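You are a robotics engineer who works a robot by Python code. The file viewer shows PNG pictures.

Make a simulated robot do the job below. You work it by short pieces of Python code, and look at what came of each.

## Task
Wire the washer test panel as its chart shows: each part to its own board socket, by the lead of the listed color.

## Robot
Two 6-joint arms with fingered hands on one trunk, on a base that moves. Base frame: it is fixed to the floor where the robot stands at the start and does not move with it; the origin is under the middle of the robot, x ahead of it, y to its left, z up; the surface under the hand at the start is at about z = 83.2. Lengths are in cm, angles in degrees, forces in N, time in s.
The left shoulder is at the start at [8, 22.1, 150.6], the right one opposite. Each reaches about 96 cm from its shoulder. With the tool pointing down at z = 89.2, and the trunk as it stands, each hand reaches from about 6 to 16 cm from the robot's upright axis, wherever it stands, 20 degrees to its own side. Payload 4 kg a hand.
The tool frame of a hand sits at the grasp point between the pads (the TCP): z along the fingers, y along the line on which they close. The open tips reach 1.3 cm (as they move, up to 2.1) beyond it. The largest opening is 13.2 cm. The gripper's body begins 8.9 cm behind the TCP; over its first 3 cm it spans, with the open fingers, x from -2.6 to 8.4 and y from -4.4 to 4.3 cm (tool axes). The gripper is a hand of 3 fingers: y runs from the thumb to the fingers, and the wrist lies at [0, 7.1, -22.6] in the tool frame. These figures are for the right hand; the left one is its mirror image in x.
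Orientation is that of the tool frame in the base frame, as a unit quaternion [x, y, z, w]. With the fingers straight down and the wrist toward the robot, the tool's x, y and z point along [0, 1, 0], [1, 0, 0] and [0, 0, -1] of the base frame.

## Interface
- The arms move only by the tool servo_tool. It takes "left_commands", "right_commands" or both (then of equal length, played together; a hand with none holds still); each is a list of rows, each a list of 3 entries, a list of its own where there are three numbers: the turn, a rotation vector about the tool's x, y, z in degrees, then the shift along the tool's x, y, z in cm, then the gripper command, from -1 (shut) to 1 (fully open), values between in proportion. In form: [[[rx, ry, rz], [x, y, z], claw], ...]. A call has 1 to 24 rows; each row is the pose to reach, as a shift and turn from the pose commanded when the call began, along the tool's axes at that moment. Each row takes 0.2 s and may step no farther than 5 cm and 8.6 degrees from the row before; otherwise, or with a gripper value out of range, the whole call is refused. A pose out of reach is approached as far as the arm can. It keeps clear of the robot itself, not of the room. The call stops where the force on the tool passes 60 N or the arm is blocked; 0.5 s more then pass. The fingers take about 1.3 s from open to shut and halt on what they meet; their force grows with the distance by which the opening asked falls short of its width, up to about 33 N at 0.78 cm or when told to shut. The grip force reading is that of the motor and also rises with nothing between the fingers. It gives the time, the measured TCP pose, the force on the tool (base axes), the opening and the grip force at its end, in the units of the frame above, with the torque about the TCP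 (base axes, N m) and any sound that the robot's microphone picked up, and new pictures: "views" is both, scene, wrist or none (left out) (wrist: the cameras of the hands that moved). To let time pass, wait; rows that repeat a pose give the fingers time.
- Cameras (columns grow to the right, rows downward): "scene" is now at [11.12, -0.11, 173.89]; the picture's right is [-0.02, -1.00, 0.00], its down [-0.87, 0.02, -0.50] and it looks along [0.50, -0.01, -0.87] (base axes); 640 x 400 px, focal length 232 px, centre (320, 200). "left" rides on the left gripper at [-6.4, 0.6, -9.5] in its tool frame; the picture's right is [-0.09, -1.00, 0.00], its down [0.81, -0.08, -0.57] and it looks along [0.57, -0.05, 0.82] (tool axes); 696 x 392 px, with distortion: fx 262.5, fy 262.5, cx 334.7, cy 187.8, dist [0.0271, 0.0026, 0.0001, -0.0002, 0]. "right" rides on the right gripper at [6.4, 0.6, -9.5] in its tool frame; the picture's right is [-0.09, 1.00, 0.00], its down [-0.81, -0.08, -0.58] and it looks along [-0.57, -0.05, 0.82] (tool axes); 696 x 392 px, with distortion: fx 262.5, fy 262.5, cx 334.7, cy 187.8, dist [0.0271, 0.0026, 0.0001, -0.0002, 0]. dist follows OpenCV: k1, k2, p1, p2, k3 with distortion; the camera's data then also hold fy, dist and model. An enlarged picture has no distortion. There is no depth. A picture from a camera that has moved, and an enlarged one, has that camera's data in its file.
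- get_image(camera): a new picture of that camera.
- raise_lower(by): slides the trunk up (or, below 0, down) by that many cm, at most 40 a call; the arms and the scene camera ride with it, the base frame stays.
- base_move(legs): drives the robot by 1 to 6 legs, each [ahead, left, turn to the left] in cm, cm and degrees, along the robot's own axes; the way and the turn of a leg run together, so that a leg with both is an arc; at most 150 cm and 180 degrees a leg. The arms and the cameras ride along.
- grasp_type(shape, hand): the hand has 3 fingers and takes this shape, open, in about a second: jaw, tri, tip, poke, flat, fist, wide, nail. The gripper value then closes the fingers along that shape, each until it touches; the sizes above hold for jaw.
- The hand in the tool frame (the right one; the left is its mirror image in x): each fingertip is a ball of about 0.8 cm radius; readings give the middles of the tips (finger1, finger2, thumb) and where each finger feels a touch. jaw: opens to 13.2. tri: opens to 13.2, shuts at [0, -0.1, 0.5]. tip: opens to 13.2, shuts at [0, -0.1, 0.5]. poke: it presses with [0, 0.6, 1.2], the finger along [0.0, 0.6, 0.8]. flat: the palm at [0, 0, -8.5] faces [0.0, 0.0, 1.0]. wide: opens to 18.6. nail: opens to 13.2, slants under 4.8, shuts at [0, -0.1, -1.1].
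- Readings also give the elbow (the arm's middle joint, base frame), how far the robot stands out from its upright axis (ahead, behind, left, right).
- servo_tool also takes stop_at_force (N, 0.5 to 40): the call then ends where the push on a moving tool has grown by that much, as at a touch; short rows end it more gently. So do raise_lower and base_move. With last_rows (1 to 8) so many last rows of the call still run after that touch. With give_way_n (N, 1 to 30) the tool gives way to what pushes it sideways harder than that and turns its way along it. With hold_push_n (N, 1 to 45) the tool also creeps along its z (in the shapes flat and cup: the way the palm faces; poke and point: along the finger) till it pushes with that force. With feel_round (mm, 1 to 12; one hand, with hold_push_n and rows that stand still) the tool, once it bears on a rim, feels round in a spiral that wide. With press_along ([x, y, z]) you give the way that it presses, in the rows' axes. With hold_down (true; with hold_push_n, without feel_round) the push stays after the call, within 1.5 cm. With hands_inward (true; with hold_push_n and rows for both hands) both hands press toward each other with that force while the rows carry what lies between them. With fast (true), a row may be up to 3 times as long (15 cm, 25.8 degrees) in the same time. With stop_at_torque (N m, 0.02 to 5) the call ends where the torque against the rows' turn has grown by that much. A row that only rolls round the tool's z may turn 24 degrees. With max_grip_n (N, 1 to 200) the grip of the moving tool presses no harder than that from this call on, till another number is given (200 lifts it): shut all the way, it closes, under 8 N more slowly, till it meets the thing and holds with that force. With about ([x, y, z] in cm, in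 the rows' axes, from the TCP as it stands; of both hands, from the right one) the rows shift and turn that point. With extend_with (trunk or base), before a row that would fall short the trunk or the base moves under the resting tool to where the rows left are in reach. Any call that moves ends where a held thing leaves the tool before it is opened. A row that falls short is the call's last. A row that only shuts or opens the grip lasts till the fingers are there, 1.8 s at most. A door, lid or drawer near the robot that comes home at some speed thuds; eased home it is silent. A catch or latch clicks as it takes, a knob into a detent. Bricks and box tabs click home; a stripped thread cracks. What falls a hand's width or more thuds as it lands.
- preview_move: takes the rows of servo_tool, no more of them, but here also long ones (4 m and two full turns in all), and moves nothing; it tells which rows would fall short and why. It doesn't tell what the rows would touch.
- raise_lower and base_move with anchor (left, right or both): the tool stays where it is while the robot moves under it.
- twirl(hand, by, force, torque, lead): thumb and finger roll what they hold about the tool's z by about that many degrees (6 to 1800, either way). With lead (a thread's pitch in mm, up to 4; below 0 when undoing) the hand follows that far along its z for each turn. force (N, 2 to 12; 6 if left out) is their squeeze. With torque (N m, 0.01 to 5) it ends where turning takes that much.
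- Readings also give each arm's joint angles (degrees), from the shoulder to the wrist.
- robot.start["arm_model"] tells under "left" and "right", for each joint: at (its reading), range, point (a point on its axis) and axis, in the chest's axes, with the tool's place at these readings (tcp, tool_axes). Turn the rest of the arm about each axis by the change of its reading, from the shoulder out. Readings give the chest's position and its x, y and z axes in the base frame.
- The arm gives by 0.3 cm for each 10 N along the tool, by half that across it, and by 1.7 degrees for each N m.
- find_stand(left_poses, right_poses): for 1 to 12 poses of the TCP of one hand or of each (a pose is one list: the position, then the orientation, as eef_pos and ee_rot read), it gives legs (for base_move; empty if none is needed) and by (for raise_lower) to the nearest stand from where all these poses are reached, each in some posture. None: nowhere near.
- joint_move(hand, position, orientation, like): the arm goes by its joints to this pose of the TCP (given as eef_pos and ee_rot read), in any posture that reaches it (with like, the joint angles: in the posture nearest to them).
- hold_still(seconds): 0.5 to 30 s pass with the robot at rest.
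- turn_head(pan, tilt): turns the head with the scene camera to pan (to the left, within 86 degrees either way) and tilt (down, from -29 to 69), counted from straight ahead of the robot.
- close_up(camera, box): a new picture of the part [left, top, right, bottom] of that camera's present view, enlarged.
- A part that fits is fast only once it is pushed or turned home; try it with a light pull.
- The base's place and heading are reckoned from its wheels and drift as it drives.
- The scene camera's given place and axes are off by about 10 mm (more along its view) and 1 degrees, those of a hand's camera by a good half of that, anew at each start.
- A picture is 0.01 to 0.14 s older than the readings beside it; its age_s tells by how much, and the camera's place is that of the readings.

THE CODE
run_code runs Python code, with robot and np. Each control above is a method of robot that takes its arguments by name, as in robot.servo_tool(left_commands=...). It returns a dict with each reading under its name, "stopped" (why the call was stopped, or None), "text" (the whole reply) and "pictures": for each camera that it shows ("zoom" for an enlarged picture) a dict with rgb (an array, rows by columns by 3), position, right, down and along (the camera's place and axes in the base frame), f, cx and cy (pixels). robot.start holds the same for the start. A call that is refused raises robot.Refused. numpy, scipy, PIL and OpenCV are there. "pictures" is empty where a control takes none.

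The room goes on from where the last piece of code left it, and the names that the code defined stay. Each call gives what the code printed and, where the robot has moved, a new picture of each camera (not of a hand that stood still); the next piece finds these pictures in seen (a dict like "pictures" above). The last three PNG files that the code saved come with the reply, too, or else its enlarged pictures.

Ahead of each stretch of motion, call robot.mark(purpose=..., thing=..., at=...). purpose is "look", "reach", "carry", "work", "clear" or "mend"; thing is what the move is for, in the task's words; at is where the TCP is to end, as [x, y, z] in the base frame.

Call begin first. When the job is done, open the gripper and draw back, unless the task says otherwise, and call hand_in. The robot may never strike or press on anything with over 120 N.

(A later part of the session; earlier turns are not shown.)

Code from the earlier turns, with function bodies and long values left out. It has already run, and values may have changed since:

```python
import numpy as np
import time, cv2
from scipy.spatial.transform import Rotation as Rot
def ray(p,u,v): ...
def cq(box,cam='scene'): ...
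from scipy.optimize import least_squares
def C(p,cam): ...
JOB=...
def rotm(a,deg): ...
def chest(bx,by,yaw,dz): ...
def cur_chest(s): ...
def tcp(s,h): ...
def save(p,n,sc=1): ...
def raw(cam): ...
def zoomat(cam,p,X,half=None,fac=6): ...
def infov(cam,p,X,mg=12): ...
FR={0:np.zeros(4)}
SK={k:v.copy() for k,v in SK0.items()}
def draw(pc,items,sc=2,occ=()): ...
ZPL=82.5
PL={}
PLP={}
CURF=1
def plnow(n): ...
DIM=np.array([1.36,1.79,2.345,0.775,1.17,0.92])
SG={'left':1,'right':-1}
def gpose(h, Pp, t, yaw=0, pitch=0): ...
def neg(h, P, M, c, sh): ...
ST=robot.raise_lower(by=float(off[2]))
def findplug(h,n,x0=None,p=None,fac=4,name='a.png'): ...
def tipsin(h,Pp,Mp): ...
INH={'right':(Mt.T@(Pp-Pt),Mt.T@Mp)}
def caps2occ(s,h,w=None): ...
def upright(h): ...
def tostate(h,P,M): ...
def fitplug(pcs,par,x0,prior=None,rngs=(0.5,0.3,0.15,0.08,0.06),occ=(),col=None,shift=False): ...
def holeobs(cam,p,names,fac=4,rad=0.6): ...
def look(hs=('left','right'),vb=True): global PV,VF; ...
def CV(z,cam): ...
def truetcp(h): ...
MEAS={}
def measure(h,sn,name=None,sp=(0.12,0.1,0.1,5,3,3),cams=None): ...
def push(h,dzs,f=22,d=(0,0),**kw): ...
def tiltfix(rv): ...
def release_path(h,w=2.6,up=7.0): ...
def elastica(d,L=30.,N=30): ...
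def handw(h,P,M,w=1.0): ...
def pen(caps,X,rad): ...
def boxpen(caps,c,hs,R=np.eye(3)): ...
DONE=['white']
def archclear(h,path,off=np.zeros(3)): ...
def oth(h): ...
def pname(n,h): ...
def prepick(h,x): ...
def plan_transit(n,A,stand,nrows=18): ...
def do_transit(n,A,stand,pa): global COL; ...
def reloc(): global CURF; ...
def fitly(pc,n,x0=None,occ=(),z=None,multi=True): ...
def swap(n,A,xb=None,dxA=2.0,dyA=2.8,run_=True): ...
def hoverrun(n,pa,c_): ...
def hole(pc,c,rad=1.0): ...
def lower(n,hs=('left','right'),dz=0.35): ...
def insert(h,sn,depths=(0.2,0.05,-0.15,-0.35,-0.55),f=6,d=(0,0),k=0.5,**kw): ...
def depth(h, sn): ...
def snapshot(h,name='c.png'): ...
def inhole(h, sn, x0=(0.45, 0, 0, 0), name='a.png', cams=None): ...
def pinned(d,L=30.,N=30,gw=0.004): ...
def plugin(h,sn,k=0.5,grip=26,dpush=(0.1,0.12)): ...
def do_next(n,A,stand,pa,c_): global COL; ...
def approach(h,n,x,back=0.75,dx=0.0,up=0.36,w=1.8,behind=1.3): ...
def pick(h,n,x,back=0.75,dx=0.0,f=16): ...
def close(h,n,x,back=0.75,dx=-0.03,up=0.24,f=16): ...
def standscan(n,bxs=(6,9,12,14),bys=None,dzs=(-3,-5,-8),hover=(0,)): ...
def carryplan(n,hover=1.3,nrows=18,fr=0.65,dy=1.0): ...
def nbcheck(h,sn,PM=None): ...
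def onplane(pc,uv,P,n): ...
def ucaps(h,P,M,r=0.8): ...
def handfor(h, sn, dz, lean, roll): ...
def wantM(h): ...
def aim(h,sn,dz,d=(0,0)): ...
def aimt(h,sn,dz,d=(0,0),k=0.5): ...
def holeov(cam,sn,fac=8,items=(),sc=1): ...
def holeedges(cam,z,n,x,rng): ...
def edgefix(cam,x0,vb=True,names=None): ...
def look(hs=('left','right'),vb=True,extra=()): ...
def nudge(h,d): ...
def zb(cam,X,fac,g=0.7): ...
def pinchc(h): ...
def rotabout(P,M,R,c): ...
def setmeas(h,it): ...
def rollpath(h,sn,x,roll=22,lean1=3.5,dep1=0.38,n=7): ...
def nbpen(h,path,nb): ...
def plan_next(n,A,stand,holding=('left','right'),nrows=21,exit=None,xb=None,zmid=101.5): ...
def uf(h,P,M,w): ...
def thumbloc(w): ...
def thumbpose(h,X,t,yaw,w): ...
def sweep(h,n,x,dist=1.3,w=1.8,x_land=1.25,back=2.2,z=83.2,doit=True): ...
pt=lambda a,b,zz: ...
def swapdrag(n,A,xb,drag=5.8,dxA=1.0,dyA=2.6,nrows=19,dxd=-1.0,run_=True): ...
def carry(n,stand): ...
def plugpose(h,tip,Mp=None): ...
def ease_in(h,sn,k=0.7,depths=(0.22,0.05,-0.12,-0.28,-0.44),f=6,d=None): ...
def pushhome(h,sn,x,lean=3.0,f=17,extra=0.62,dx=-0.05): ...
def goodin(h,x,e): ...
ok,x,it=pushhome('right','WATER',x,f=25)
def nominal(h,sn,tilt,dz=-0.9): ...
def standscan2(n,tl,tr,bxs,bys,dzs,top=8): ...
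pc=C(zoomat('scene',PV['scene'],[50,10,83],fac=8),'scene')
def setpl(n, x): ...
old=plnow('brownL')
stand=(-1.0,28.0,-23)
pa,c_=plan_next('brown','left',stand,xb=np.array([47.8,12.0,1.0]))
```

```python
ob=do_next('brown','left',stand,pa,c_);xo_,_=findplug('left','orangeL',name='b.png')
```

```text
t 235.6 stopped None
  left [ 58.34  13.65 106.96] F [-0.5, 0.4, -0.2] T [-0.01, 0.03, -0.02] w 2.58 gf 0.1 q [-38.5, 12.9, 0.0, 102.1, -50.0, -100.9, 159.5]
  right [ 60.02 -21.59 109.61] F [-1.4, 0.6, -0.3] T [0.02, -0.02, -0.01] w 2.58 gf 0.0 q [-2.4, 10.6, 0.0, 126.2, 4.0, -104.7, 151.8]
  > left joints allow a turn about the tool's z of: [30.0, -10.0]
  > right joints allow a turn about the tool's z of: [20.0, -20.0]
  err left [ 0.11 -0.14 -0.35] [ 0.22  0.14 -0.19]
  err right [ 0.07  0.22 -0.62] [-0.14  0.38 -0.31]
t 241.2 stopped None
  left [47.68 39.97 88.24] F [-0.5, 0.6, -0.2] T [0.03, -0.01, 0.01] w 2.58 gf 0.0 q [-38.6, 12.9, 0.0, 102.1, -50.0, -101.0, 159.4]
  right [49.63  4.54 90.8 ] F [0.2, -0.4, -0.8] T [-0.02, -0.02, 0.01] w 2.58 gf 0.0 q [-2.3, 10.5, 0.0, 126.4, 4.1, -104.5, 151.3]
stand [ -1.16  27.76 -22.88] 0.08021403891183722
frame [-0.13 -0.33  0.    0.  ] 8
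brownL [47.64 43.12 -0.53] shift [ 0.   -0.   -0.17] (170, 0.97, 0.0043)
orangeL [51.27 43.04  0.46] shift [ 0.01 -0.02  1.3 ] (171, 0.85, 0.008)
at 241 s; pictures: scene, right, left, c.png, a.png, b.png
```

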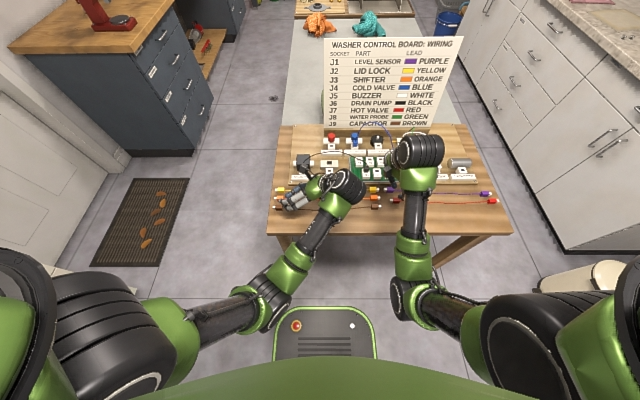

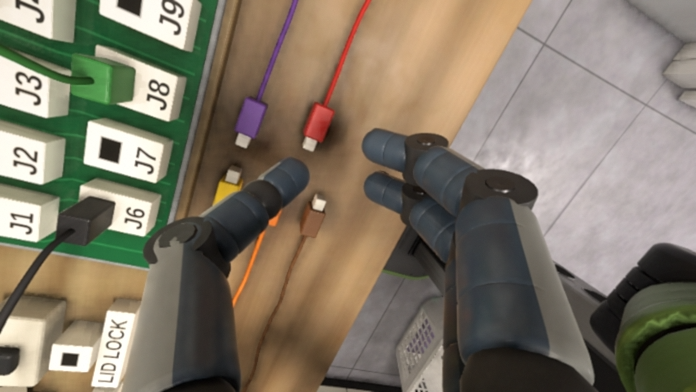

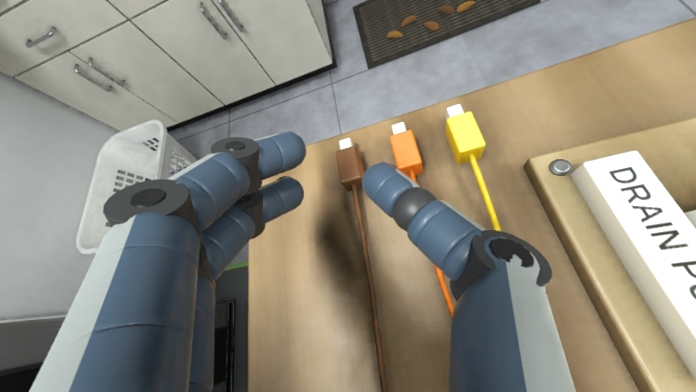

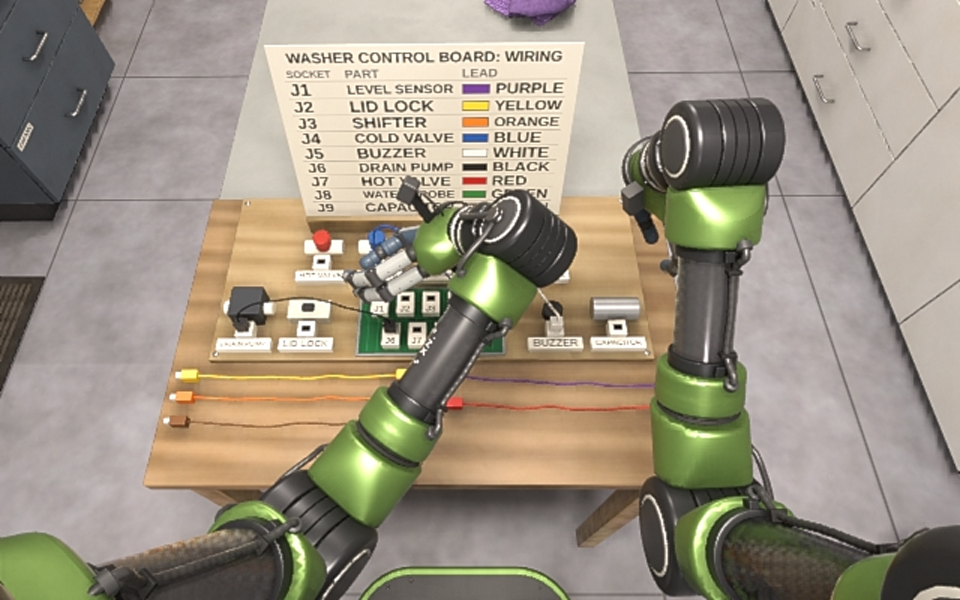

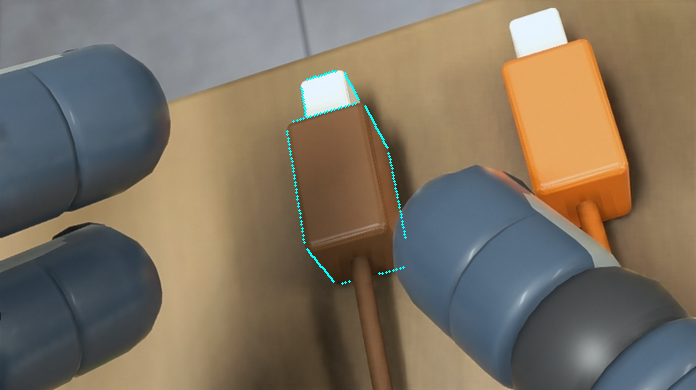

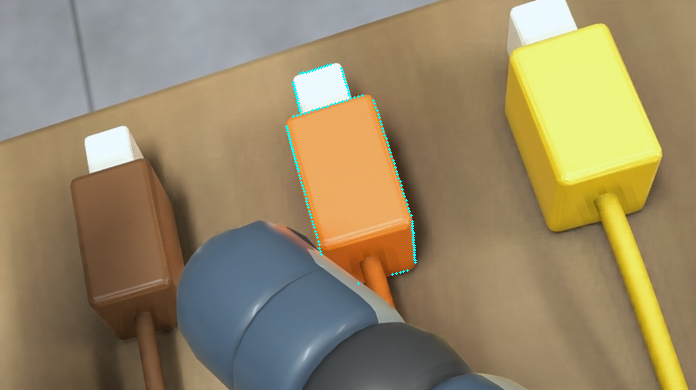

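```python
def seat(sn,cams,col,name='c.png',fac=5):
    pcs=[CV(zoomat(cam,PV[cam],SK[sn]+[0,0,1],fac=fac if cam!='scene' else 12),cam) for cam in cams if infov(cam,PV[cam],SK[sn]+[0,0,1],8)]
    occ=caps2occ(ST,'left')+caps2occ(ST,'right')
    def par(x):
        M=Rot.from_rotvec(np.radians(x[1:4])).as_matrix()@upright('left');return SK[sn]+[x[4],x[5],-x[0]/2]+M[:,2]*(x[0]/2-2.1),M,DIM
    x0=np.array([0.88,0,0,0,0,0]);x,q=fitplug(pcs,par,x0,prior=lambda x:(x-x0)/[0.3,2,2,2,0.03,0.03],rngs=(0.2,0.12,0.07,0.05),occ=occ,col=col);print(sn,x,q)
    ims=[]
    for pc in pcs:
        pc=dict(pc);pc['rgb']=(255*(pc['rgb']/255.)**0.7).astype(np.uint8);ims.append(cv2.resize(draw(pc,[par(x)],1,()),(696,390)))
    if name: save(np.concatenate(ims,1),name)
    return ims
look();seat('J8',('right','scene'),'green',name='a.png')
ok=pick('left','brown',ob[0],back=0.82,dx=-0.1);print(ok)
```

```text
right edgefix [-0.1   0.02 -0.07  0.05  0.2  -0.01] {'J7': 36} med 0.007
J8 [ 0.8   1.11 -2.84  1.91  0.01 -0.02] (121, 0.8, 0.0058)
t 243.8 stopped None
  left [47.84 42.2  83.93] F [0.1, -1.7, 1.3] T [-0.03, 0.02, 0.0] w 1.65 gf 0.2 q [-36.1, 9.2, 0.0, 99.7, -48.6, -95.2, 162.7]
  > left_touch: [-, -, [0.51, -1.79, 1.51]]
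  > left joints allow a turn about the tool's z of: [50.0, -10.0]
  err left [ 0.03 -0.06 -0.1 ] [ 0.27 -0.25 -0.11]
brownL [47.55 43.21 -0.56] shift [-0.09  0.09 -0.03] (168, 0.92, 0.0043)
[[-0.84 -2.2   0.41]
 [-1.85 -0.36 -0.77]
 [ 1.78  0.06 -0.84]]
corr [0.08 0.01 0.04]
t 245.4 stopped None
  left [47.92 42.31 83.8 ] F [-0.6, 0.6, 0.4] T [-0.05, 0.0, 0.03] w 0.47 gf 16.2 q [-35.9, 9.2, 0.0, 99.9, -48.1, -95.2, 162.6]
  > left_touch: [-, [0.93, 0.98, 0.54], [0.21, -0.38, 0.33]]
  > left joints allow a turn about the tool's z of: [50.0, -10.0]
  err left [ 0.13 -0.03 -0.11] [-0.35  0.09  0.03]
held left [-0.25 -0.01 -0.08  2.67  5.09 -0.01] (40, 0.8, 0.0102) sd [0.04 0.05 0.03 2.24 1.14 2.45]
[[ 1.14 -1.77 -0.  ]
 [-1.22 -0.36 -0.79]
 [ 1.37 -0.49 -0.61]]
True
at 245 s; pictures: scene, left, a.png, b.png, c.png
```

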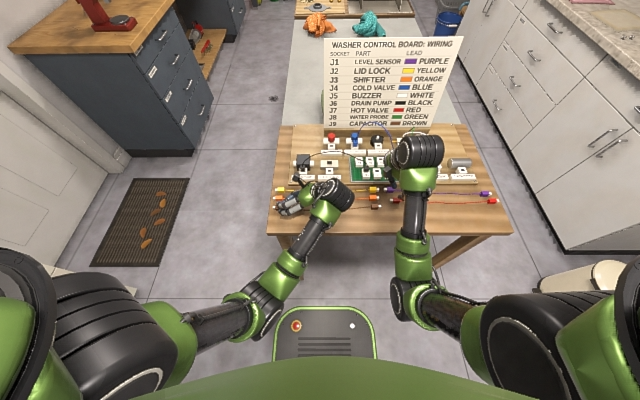

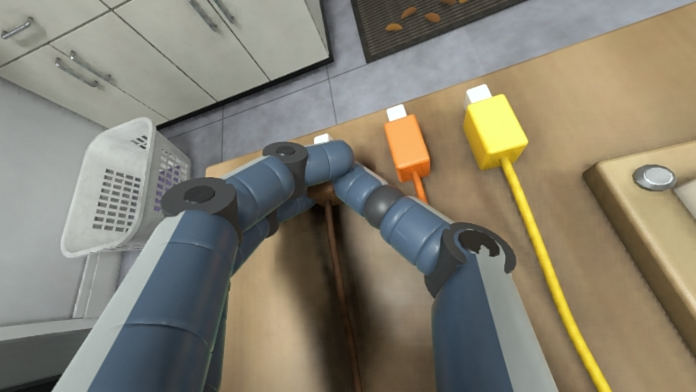

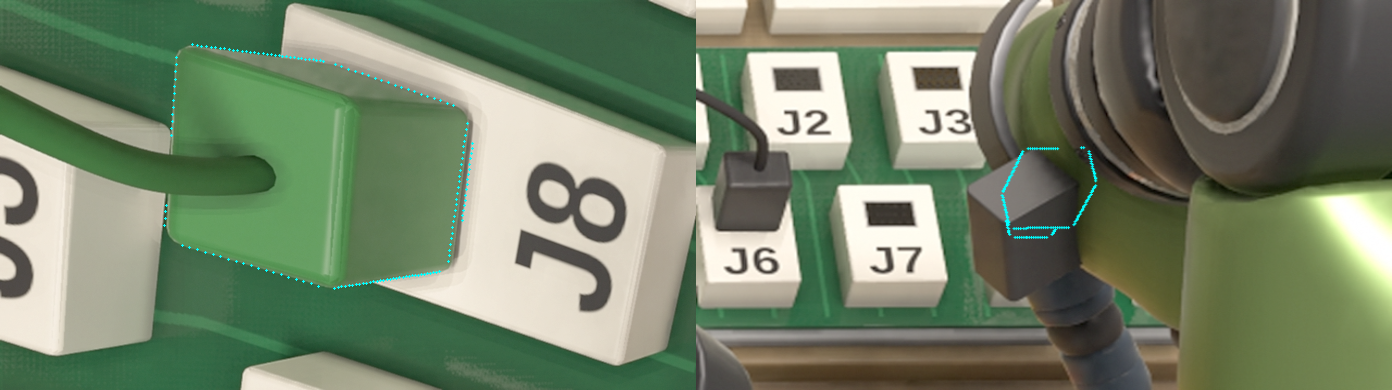

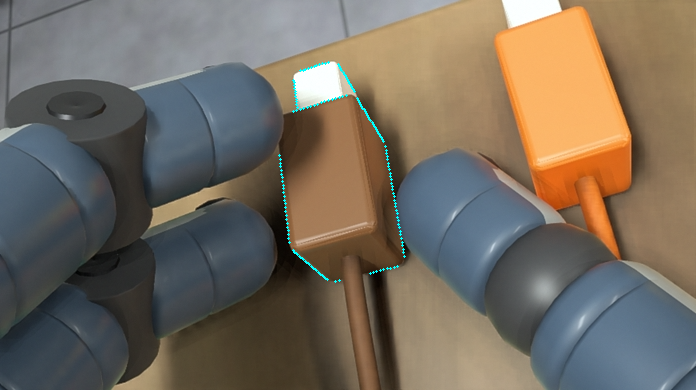

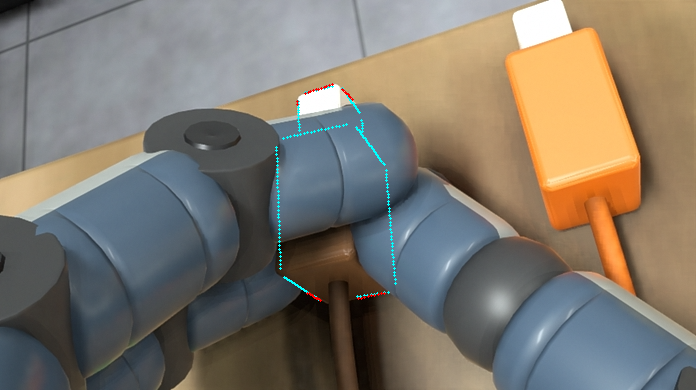

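```python
xb=plnow('brownR')+[0,2.7,0];ob=swapdrag('brown','left',xb,drag=2.5,nrows=16,dxd=-0.8,dxA=0.5)
```

```text
margins {'left': (8.3, 15, [2.0, 6.0, 0.0, 124.0, 30.0, -96.0, 164.0]), 'right': (11.2, 0, [-3.0, 11.0, 0.0, 125.0, 3.0, -104.0, 151.0])} 
 arms (3.0, 'hand', 'wrist', 15) low {'left': (83.3, 'l1', 0), 'right': (86.2, 't1', 15)} step [1.1 8. ]
(8.3, 3.0, np.True_)
t 250.1 stopped None
  left [47.63 42.78 87.81] F [0.3, -0.9, -1.1] T [0.04, -0.01, 0.02] w 0.4 gf 15.7 q [1.6, 5.4, 0.0, 124.7, 30.3, -96.1, 164.1]
  right [48.21 16.23 87.98] F [-0.4, 0.0, 0.0] T [0.0, 0.0, 0.0] w 2.58 gf 0.1 q [-38.5, 13.7, 0.0, 100.5, -50.1, -100.8, 160.5]
  > left_touch: [-, [0.92, 1.01, 0.48], [0.23, -0.36, 0.37]]
  > left joints allow a turn about the tool's z of: [50.0, -10.0]
  > right joints allow a turn about the tool's z of: [10.0, -40.0]
  err left [-0.05 -0.03 -0.07] [0.08 0.38 0.1 ]
  err right [0.06 0.01 0.  ] [-0.23 -0.15  0.18]
brownR [47.72 13.26  4.19] shift [-0.15 -0.11  4.08] (175, 0.94, 0.002)
at 250 s; pictures: scene, right, left, a.png
```

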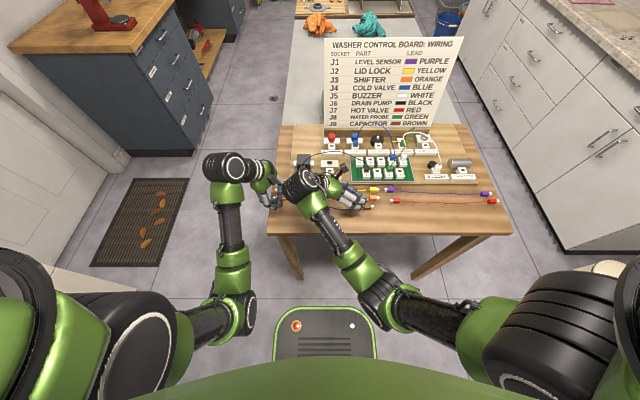

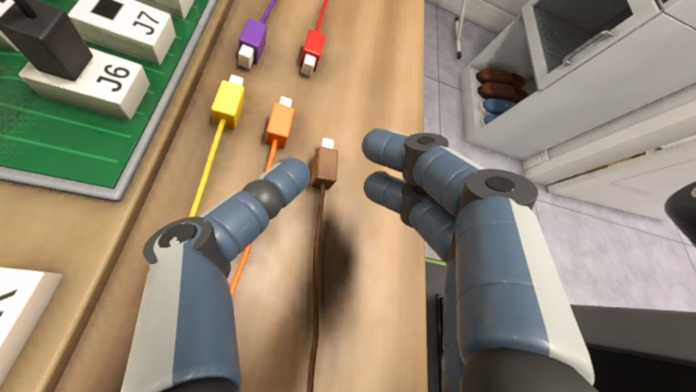

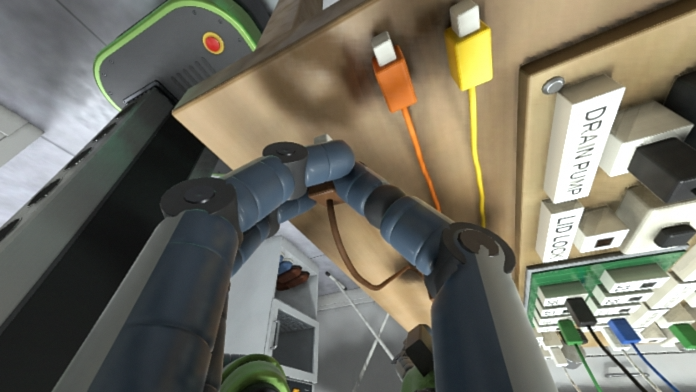

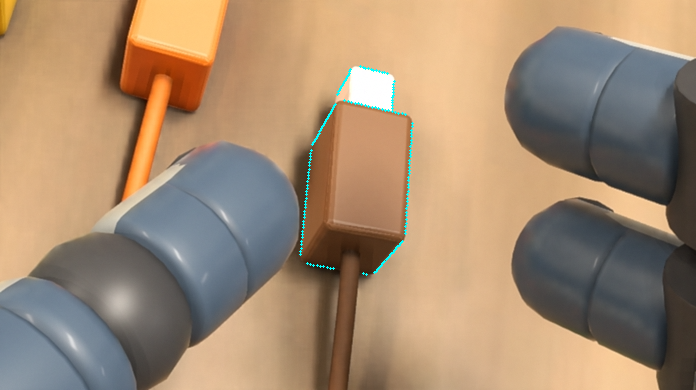

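```python
pz=cq([550,285,666,350],'left');save((255*(pz['rgb']/255.)**0.7).astype(np.uint8)[::-1,::-1].copy(),'a.png',2)
ok=pick('right','brown',ob[0],back=0.8);print(ok)
```

```text
t 252.6 stopped None
  right [48.   14.05 84.05] F [0.2, -0.5, -0.5] T [-0.03, -0.03, -0.04] w 1.74 gf 0.0 q [-36.8, 8.3, 0.0, 101.5, -47.2, -94.0, 160.8]
  > left_touch: [-, [0.87, 0.89, 0.5], [0.24, -0.43, 0.41]]
  > right joints allow a turn about the tool's z of: [10.0, -50.0]
  err right [ 0.06 -0.08  0.02] [ 0.56  0.09 -0.16]
brownR [47.6  13.22  4.23] shift [-0.12 -0.04  0.04] (155, 0.93, 0.0038)
[[-0.68  2.28  0.51]
 [-1.67  0.44 -0.64]
 [ 1.87  0.04 -0.75]]
corr [-0.03  0.04 -0.05]
t 254.3 stopped None
  right [47.99 14.21 84.08] F [1.1, -0.4, 0.0] T [-0.03, -0.01, -0.01] w 0.7 gf 16.5 q [-37.2, 8.3, 0.0, 101.1, -48.0, -93.7, 161.2]
  > left_touch: [-, [0.89, 0.94, 0.47], [0.17, -0.38, 0.41]]
  > right_touch: [[0.71, -0.05, 1.24], [-0.94, 0.81, 0.38], [-0.24, -0.52, 0.32]]
  > right joints allow a turn about the tool's z of: [10.0, -50.0]
  err right [0.2  0.13 0.17] [-0.01 -0.32 -0.18]
held right [-0.06 -0.01 -0.04  2.7   0.69 -0.57] (36, 0.69, 0.0098) sd [0.02 0.05 0.04 2.02 0.78 1.51]
[[ 0.71  1.92 -0.24]
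 [-1.25  0.37 -1.04]
 [ 1.46  0.53 -0.98]]
True
at 254 s; pictures: scene, right, a.png, b.png, c.png
```

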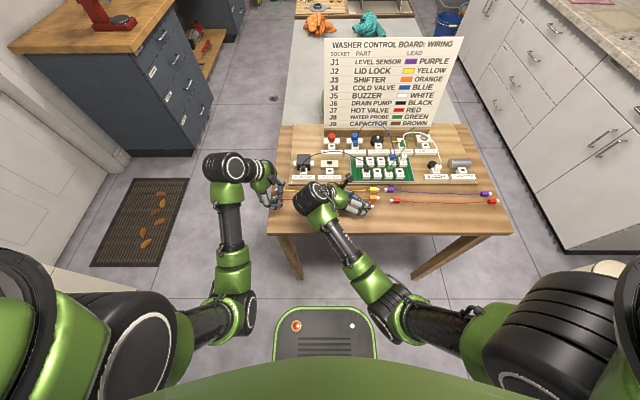

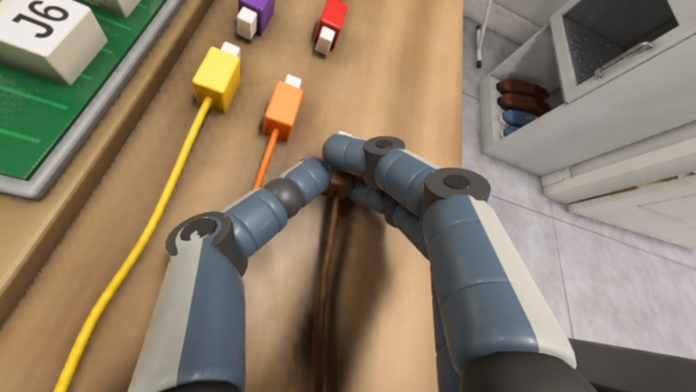

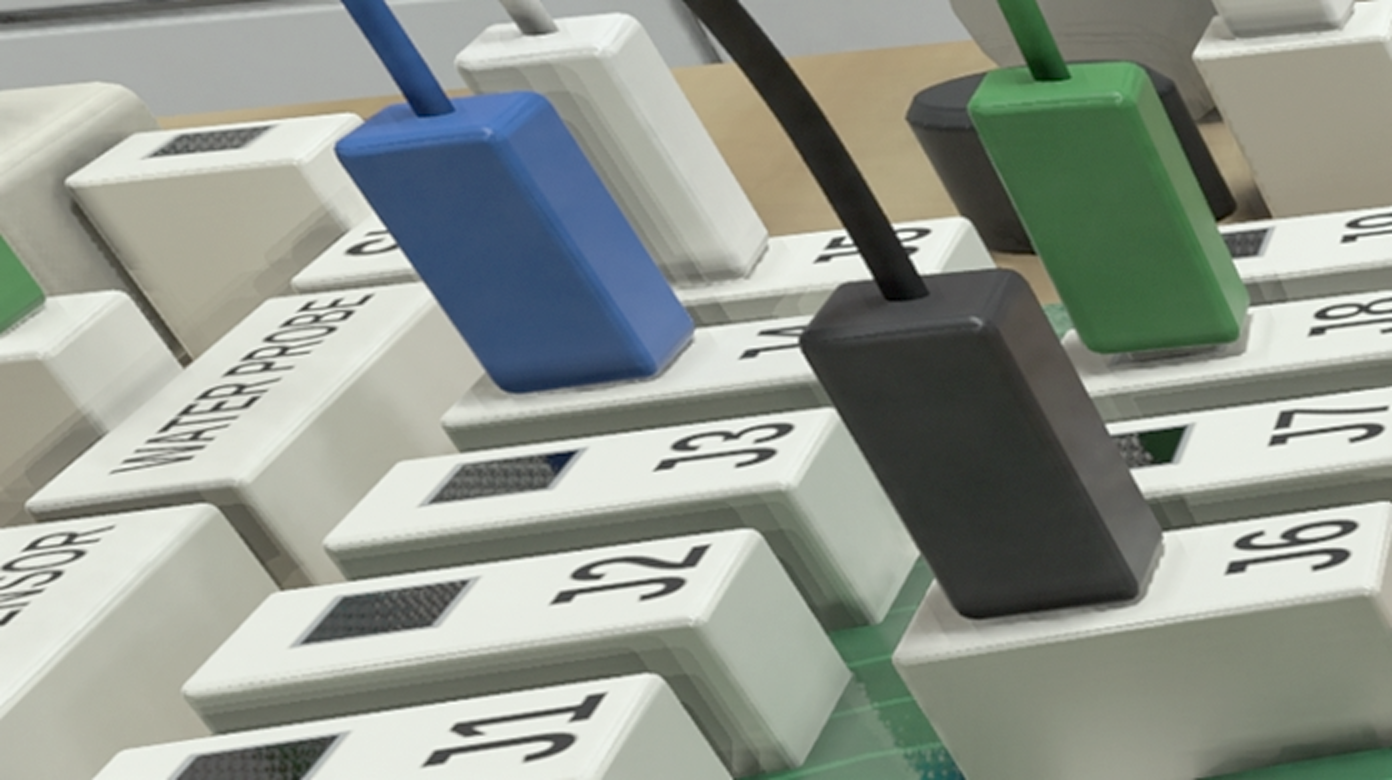

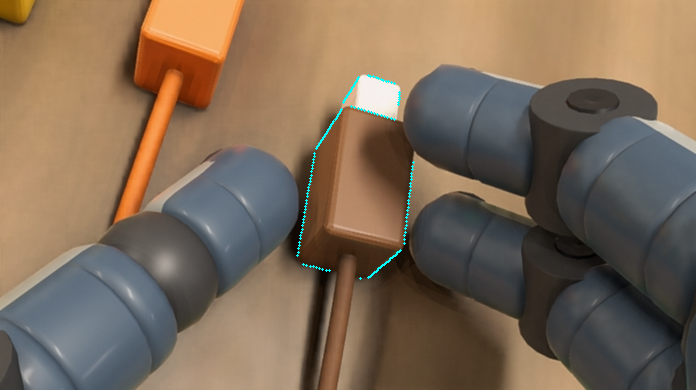

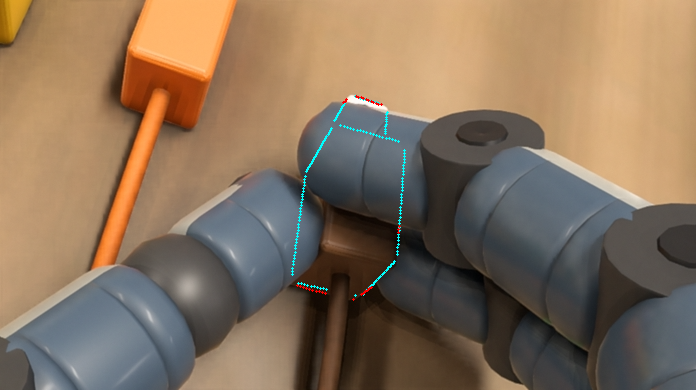

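```python
LEANX={'left':9,'right':3}
out=carry('brown',(5,-14,-1))
save(zoomat('scene',raw('scene'),SK['CAP']+[0,4,0],fac=9)['rgb'],'a.png',1.5)
```

```text
t 261.1 stopped None
  left [ 53.69   0.65 109.78] F [0.7, 0.1, -0.5] T [-0.02, 0.0, -0.02] w 0.37 gf 16.8 q [1.5, 5.6, 0.0, 124.9, 30.3, -96.5, 164.4]
  right [ 54.04 -27.88 105.98] F [-0.3, -0.3, -0.1] T [0.0, 0.04, 0.0] w 0.7 gf 16.1 q [-37.3, 8.3, 0.0, 101.2, -48.2, -94.1, 160.9]
  > left_touch: [-, [0.81, 0.92, 0.51], [0.21, -0.38, 0.41]]
  > right_touch: [-, [-0.98, 0.8, 0.45], [-0.18, -0.42, 0.35]]
stand [  5.02 -14.05  -1.1 ] 0.15469822876935715
frame [-0.06 -0.29  0.08  0.  ] 3
held left [ 0.05  0.03  0.01 -3.45 -4.04 -3.26] (36, 1.0, 0.0032) sd [0.03 0.05 0.02 1.45 0.81 2.27]
held right [-0.01 -0.01 -0.06 -2.64 -1.04  1.65] (36, 0.61, 0.0102) sd [0.03 0.05 0.04 1.92 1.03 2.33]
left [ 53.36   0.11 109.58 -12.08  -5.87   0.37] [ 61.45   0.75  89.75 -22.27  -2.93   1.66] (100, 0.65, (-1.4, 't2', 'green', 12)) end (0.3, 't3', 'green', 0)
right [ 53.75 -27.91 105.31  58.28   3.92  -0.18] [ 61.63 -21.83  89.87 -28.96   0.81  -0.07] (96, 0.65, (-9.0, '', 'white', 12)) end (-8.8, 'l1', 'white', 0)
margins {'left': (8.1, 0, [2.0, 6.0, 0.0, 123.0, 31.0, -95.0, 164.0]), 'right': (5.9, 7, [-19.0, 7.0, 0.0, 105.0, -8.0, -81.0, 166.0])} 
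 arms (6.8, 'hand', 'wrist', 0) low {'left': (88.0, 'u1', 17), 'right': (87.9, 'u1', 17)} step [1.6 5.7]
(5.9, 6.8, np.True_)
at 261 s; pictures: scene, right, left, a.png
```

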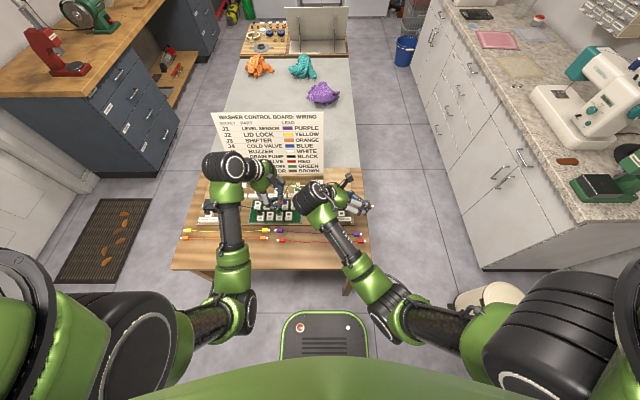

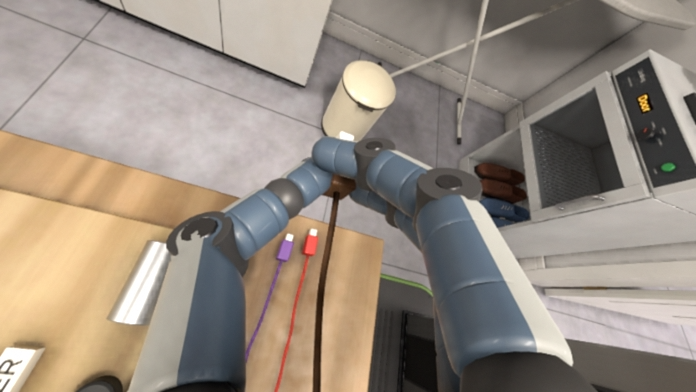

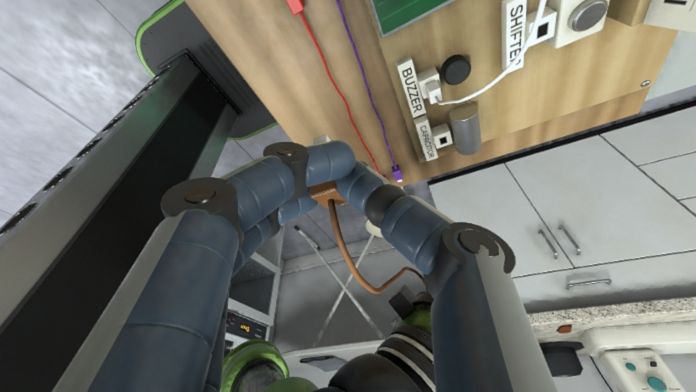

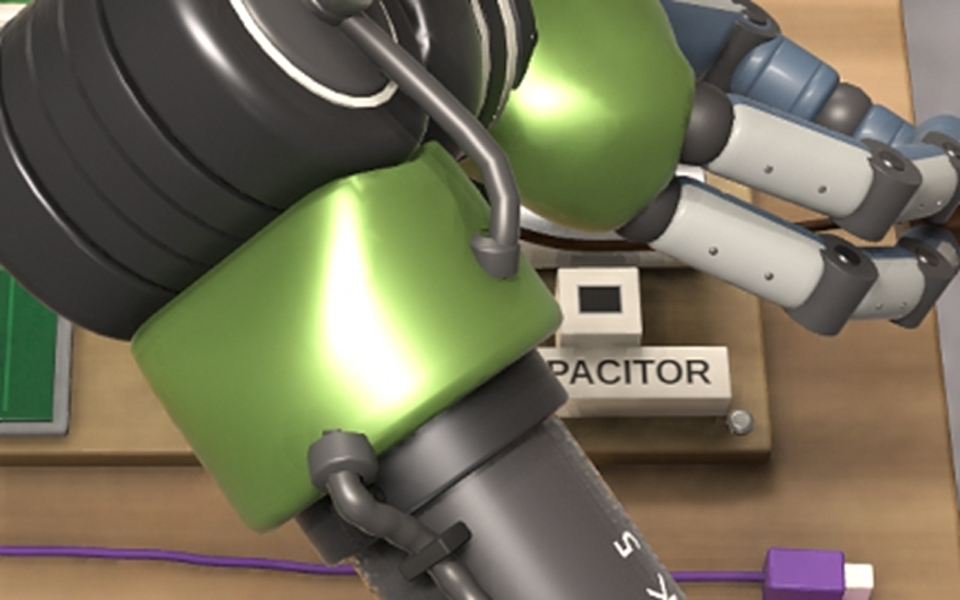

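```python
hoverrun('brown',*out)
```

```text
t 265.6 stopped None
  left [61.84  1.29 89.89] F [-0.2, 0.8, -0.1] T [0.01, -0.02, 0.0] w 0.32 gf 16.2 q [6.4, 9.9, 0.0, 81.8, 43.5, -66.2, 144.4]
  right [ 61.89 -22.54  90.04] F [0.2, -0.1, -0.5] T [-0.03, 0.0, -0.03] w 0.65 gf 15.5 q [0.0, 8.3, 0.0, 81.1, 48.4, -57.8, 148.4]
  > left_touch: [-, [0.88, 1.13, 0.52], [0.08, -0.24, 0.43]]
  > right_touch: [-, [-0.9, 0.78, 0.42], [-0.21, -0.44, 0.35]]
  > left joints allow a turn about the tool's z of: [90.0, -20.0]
  > right joints allow a turn about the tool's z of: [10.0, -110.0]
  err left [ 0.07 -0.11 -0.02] [ 0.22 -0.06  0.11]
  err right [-0.03 -0.04  0.09] [-0.23 -0.06  0.27]
left edgefix [-0.06  0.    0.01  0.11  0.08  0.08] {'SHIFTER': 23, 'J9': 36} med 0.005
right edgefix [-0.08 -0.04 -0.   -0.09  0.12  0.01] {'CAP': 36, 'SHIFTER': 36} med 0.004
held left [-0.12 -0.24  0.01  0.97  6.22 -4.63] (293, 0.54, 0.0165) sd [0.01 0.01 0.01 0.55 0.37 0.57]
   left J9 tip err [0.33 0.15 1.46] rot [10.33 -6.71  4.26] pts [40, 143, 110]
held right [ 0.07  0.17 -0.12  1.32 -2.61  4.52] (259, 0.69, 0.0083) sd [0.01 0.01 0.01 0.56 0.33 0.52]
   right CAP tip err [-0.04  0.03  1.52] rot [-1.86  2.53 -4.39] pts [25, 136, 98]
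at 266 s; pictures: scene, right, left, a.png, b.png
```

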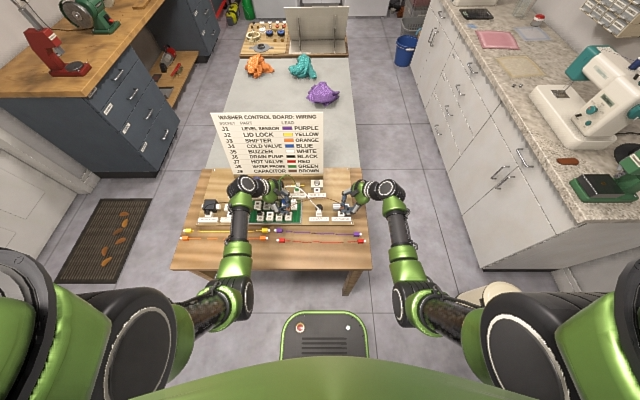

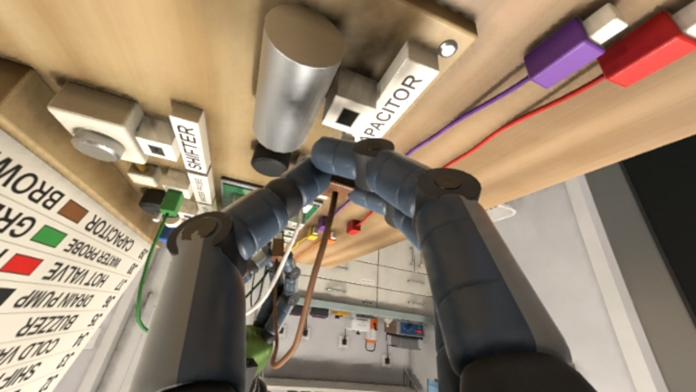

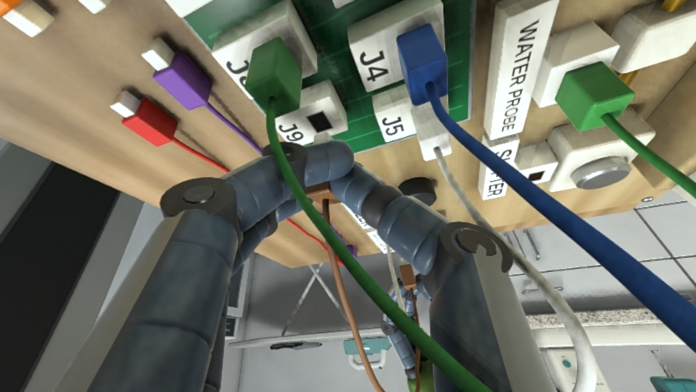

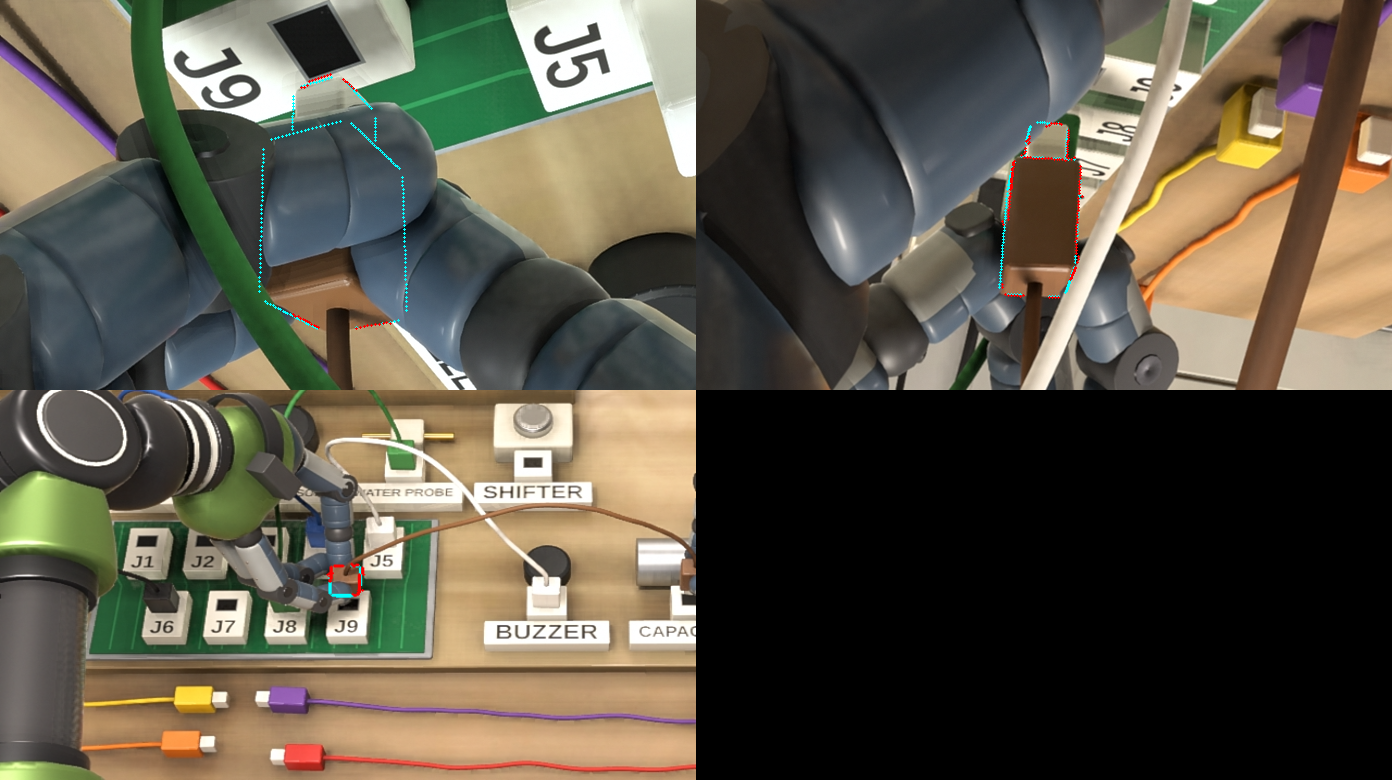

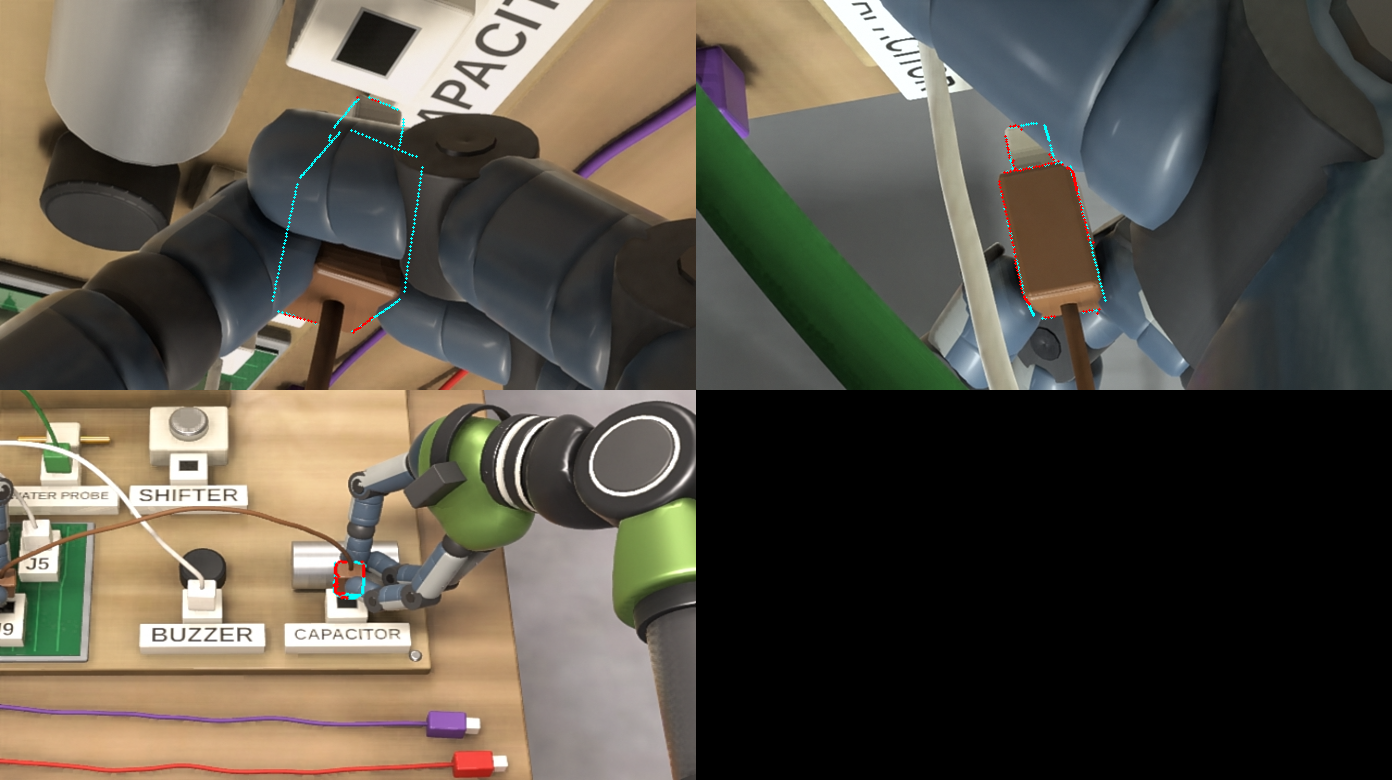

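```python
measure('left','J9',sp=(0.15,0.15,0.15,5,4,4))
pc=CV(PV['right'],'right');pts=[(258,95),(256,125),(327,85),(308,130)]
def rs(v):
    o=[]
    for u in pts:
        p,d=ray(pc,*u);d2=d[[0,2]]/np.linalg.norm(d[[0,2]]);w=np.array([v[0],v[1]])-p[[0,2]];o.append(abs(w[0]*d2[1]-w[1]*d2[0])-v[2])
    return o+[(v[1]-v[2]-83.7)*1.0]
v=least_squares(rs,[64.7,85.2,1.5]).x;print('cap cyl rel',v[0]-SK['CAP'][0],v[1]-SK['CAP'][2],v[2])
Pt,Mt=truetcp('right');P0,M0=tcp(ST,'right');P,M=aim('right','CAP',-0.9);P=P+Pt-P0
for a,b,r_,n in handw('right',P,M,0.6)[:2]:
    X=a+(b-a)*np.linspace(0,1,9)[:,None];print(n,(np.hypot(X[:,0]-v[0],X[:,2]-v[1])-v[2]-r_).min().round(2))
X=P+M@np.array([0.62,-1.2,1.3]);print('nail',X-SK['CAP'],np.hypot(X[0]-v[0],X[2]-v[1])-v[2])
for h in SG: print(tipsin(h,*MEAS[h]))
```

```text
held left [-0.01  0.    0.   -0.2   0.24 -0.44] (288, 0.56, 0.0164) sd [0.01 0.01 0.01 0.56 0.36 0.56]
   left J9 tip err [0.34 0.14 1.46] rot [10.12 -6.99  4.66] pts [38, 140, 110]
cap cyl rel 3.3912368327374125 -0.22187788572988154 1.5982363038439067
t1 0.65
t2 1.55
nail [ 1.7  -0.04  0.95] 0.46023210917499724
[[ 1.37 -1.54  0.02]
 [-1.24 -0.42 -0.7 ]
 [ 1.32 -0.3  -0.53]]
[[ 1.25  1.64 -0.15]
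 [-1.2   0.47 -0.73]
 [ 1.3   0.28 -0.74]]
at 266 s; pictures: a.png
```

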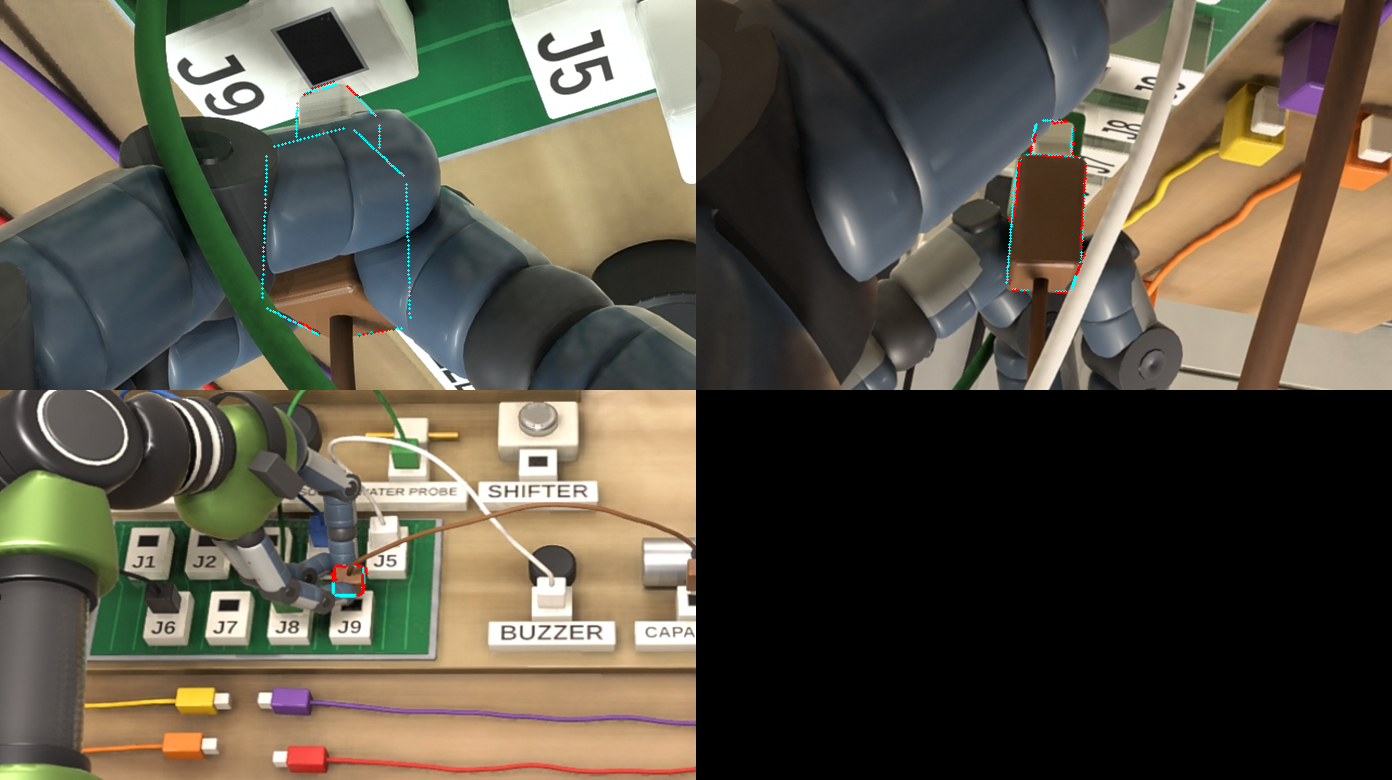

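```python
for dz,le,ro in((0.35,9,0),(-0.2,9,0),(-0.36,3.5,18),(-0.9,2,18),(-0.9,2,21),(-0.9,2,24)):
    P,M=handfor('left','J9',dz,le,ro);m,q=neg('left',P,M,cur_chest(ST),1)
    print(dz,le,ro,boxpen(ucaps('left',P,M),SK['J8']+[0,0,1.28],np.array([0.68,0.9,1.18])),round(m,1),tostate('left',P,M).round(1))
lower('brown')
```

```text
0.35 9 0 (np.float64(-0.6), 'u2') 27.0 [ 61.6   0.5  88.7 -23.7  -7.    8.7]
-0.2 9 0 (np.float64(-0.17), 'u2') 25.9 [ 61.6   0.5  88.2 -23.7  -7.    8.7]
-0.36 3.5 18 (np.float64(-0.37), 'u1') 22.4 [ 61.6   0.7  88.  -11.1  -5.   10.1]
-0.9 2 18 (np.float64(0.11), 'u2') 23.8 [ 61.6   0.8  87.4 -12.6  -5.2   9.9]
-0.9 2 21 (np.float64(-0.02), 'u2') 22.1 [61.6  0.8 87.4 -9.5 -4.7 10.2]
-0.9 2 24 (np.float64(-0.15), 'u2') 20.4 [61.6  0.8 87.4 -6.5 -4.2 10.4]
(25.9, 19.7, np.True_)
t 266.7 stopped None
  left [61.83  1.15 88.84] F [0.5, -0.2, 0.7] T [0.01, 0.01, 0.0] w 0.32 gf 16.1 q [6.5, 15.8, 0.0, 72.0, 44.3, -71.8, 143.6]
  right [ 62.02 -22.44  88.98] F [-1.0, 0.7, -0.8] T [-0.03, -0.01, 0.01] w 0.65 gf 16.0 q [-0.1, 8.7, 0.0, 78.9, 51.0, -58.1, 141.3]
  > left_touch: [-, [0.85, 0.98, 0.49], [0.08, -0.14, 0.36]]
  > right_touch: [-, [-0.85, 0.71, 0.44], [-0.2, -0.5, 0.31]]
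  > left joints allow a turn about the tool's z of: [90.0, -20.0]
  > right joints allow a turn about the tool's z of: [20.0, -120.0]
  err left [-0.1  -0.04  0.07] [-0.46 -0.09 -0.26]
  err right [ 0.16 -0.06  0.2 ] [ 0.25 -0.28 -0.28]
left edgefix [-0.04  0.06  0.    0.06  0.04 -0.05] {'SHIFTER': 36, 'J9': 23} med 0.002
right edgefix [-0.09 -0.05 -0.03 -0.1   0.17  0.04] {'CAP': 23, 'SHIFTER': 36} med 0.002
held left [ 0.01 -0.02 -0.01  0.32  0.84 -0.49] (196, 0.77, 0.0097) sd [0.01 0.01 0.01 0.39 0.39 0.68]
   left J9 tip err [-0.09 -0.03  0.44] rot [ 8.94 -0.99  0.28] pts [42, 64, 90]
held right [-0.03 -0.01  0.03 -1.96 -7.94 -0.16] (150, 0.51, 0.0179) sd [0.01 0.01 0.02 0.95 0.69 1.14]
   right CAP tip err [-0.38 -0.02  0.44] rot [-4.83  7.8  -0.24] pts [21, 30, 99]
at 267 s; pictures: scene, right, left, a.png, b.png
```

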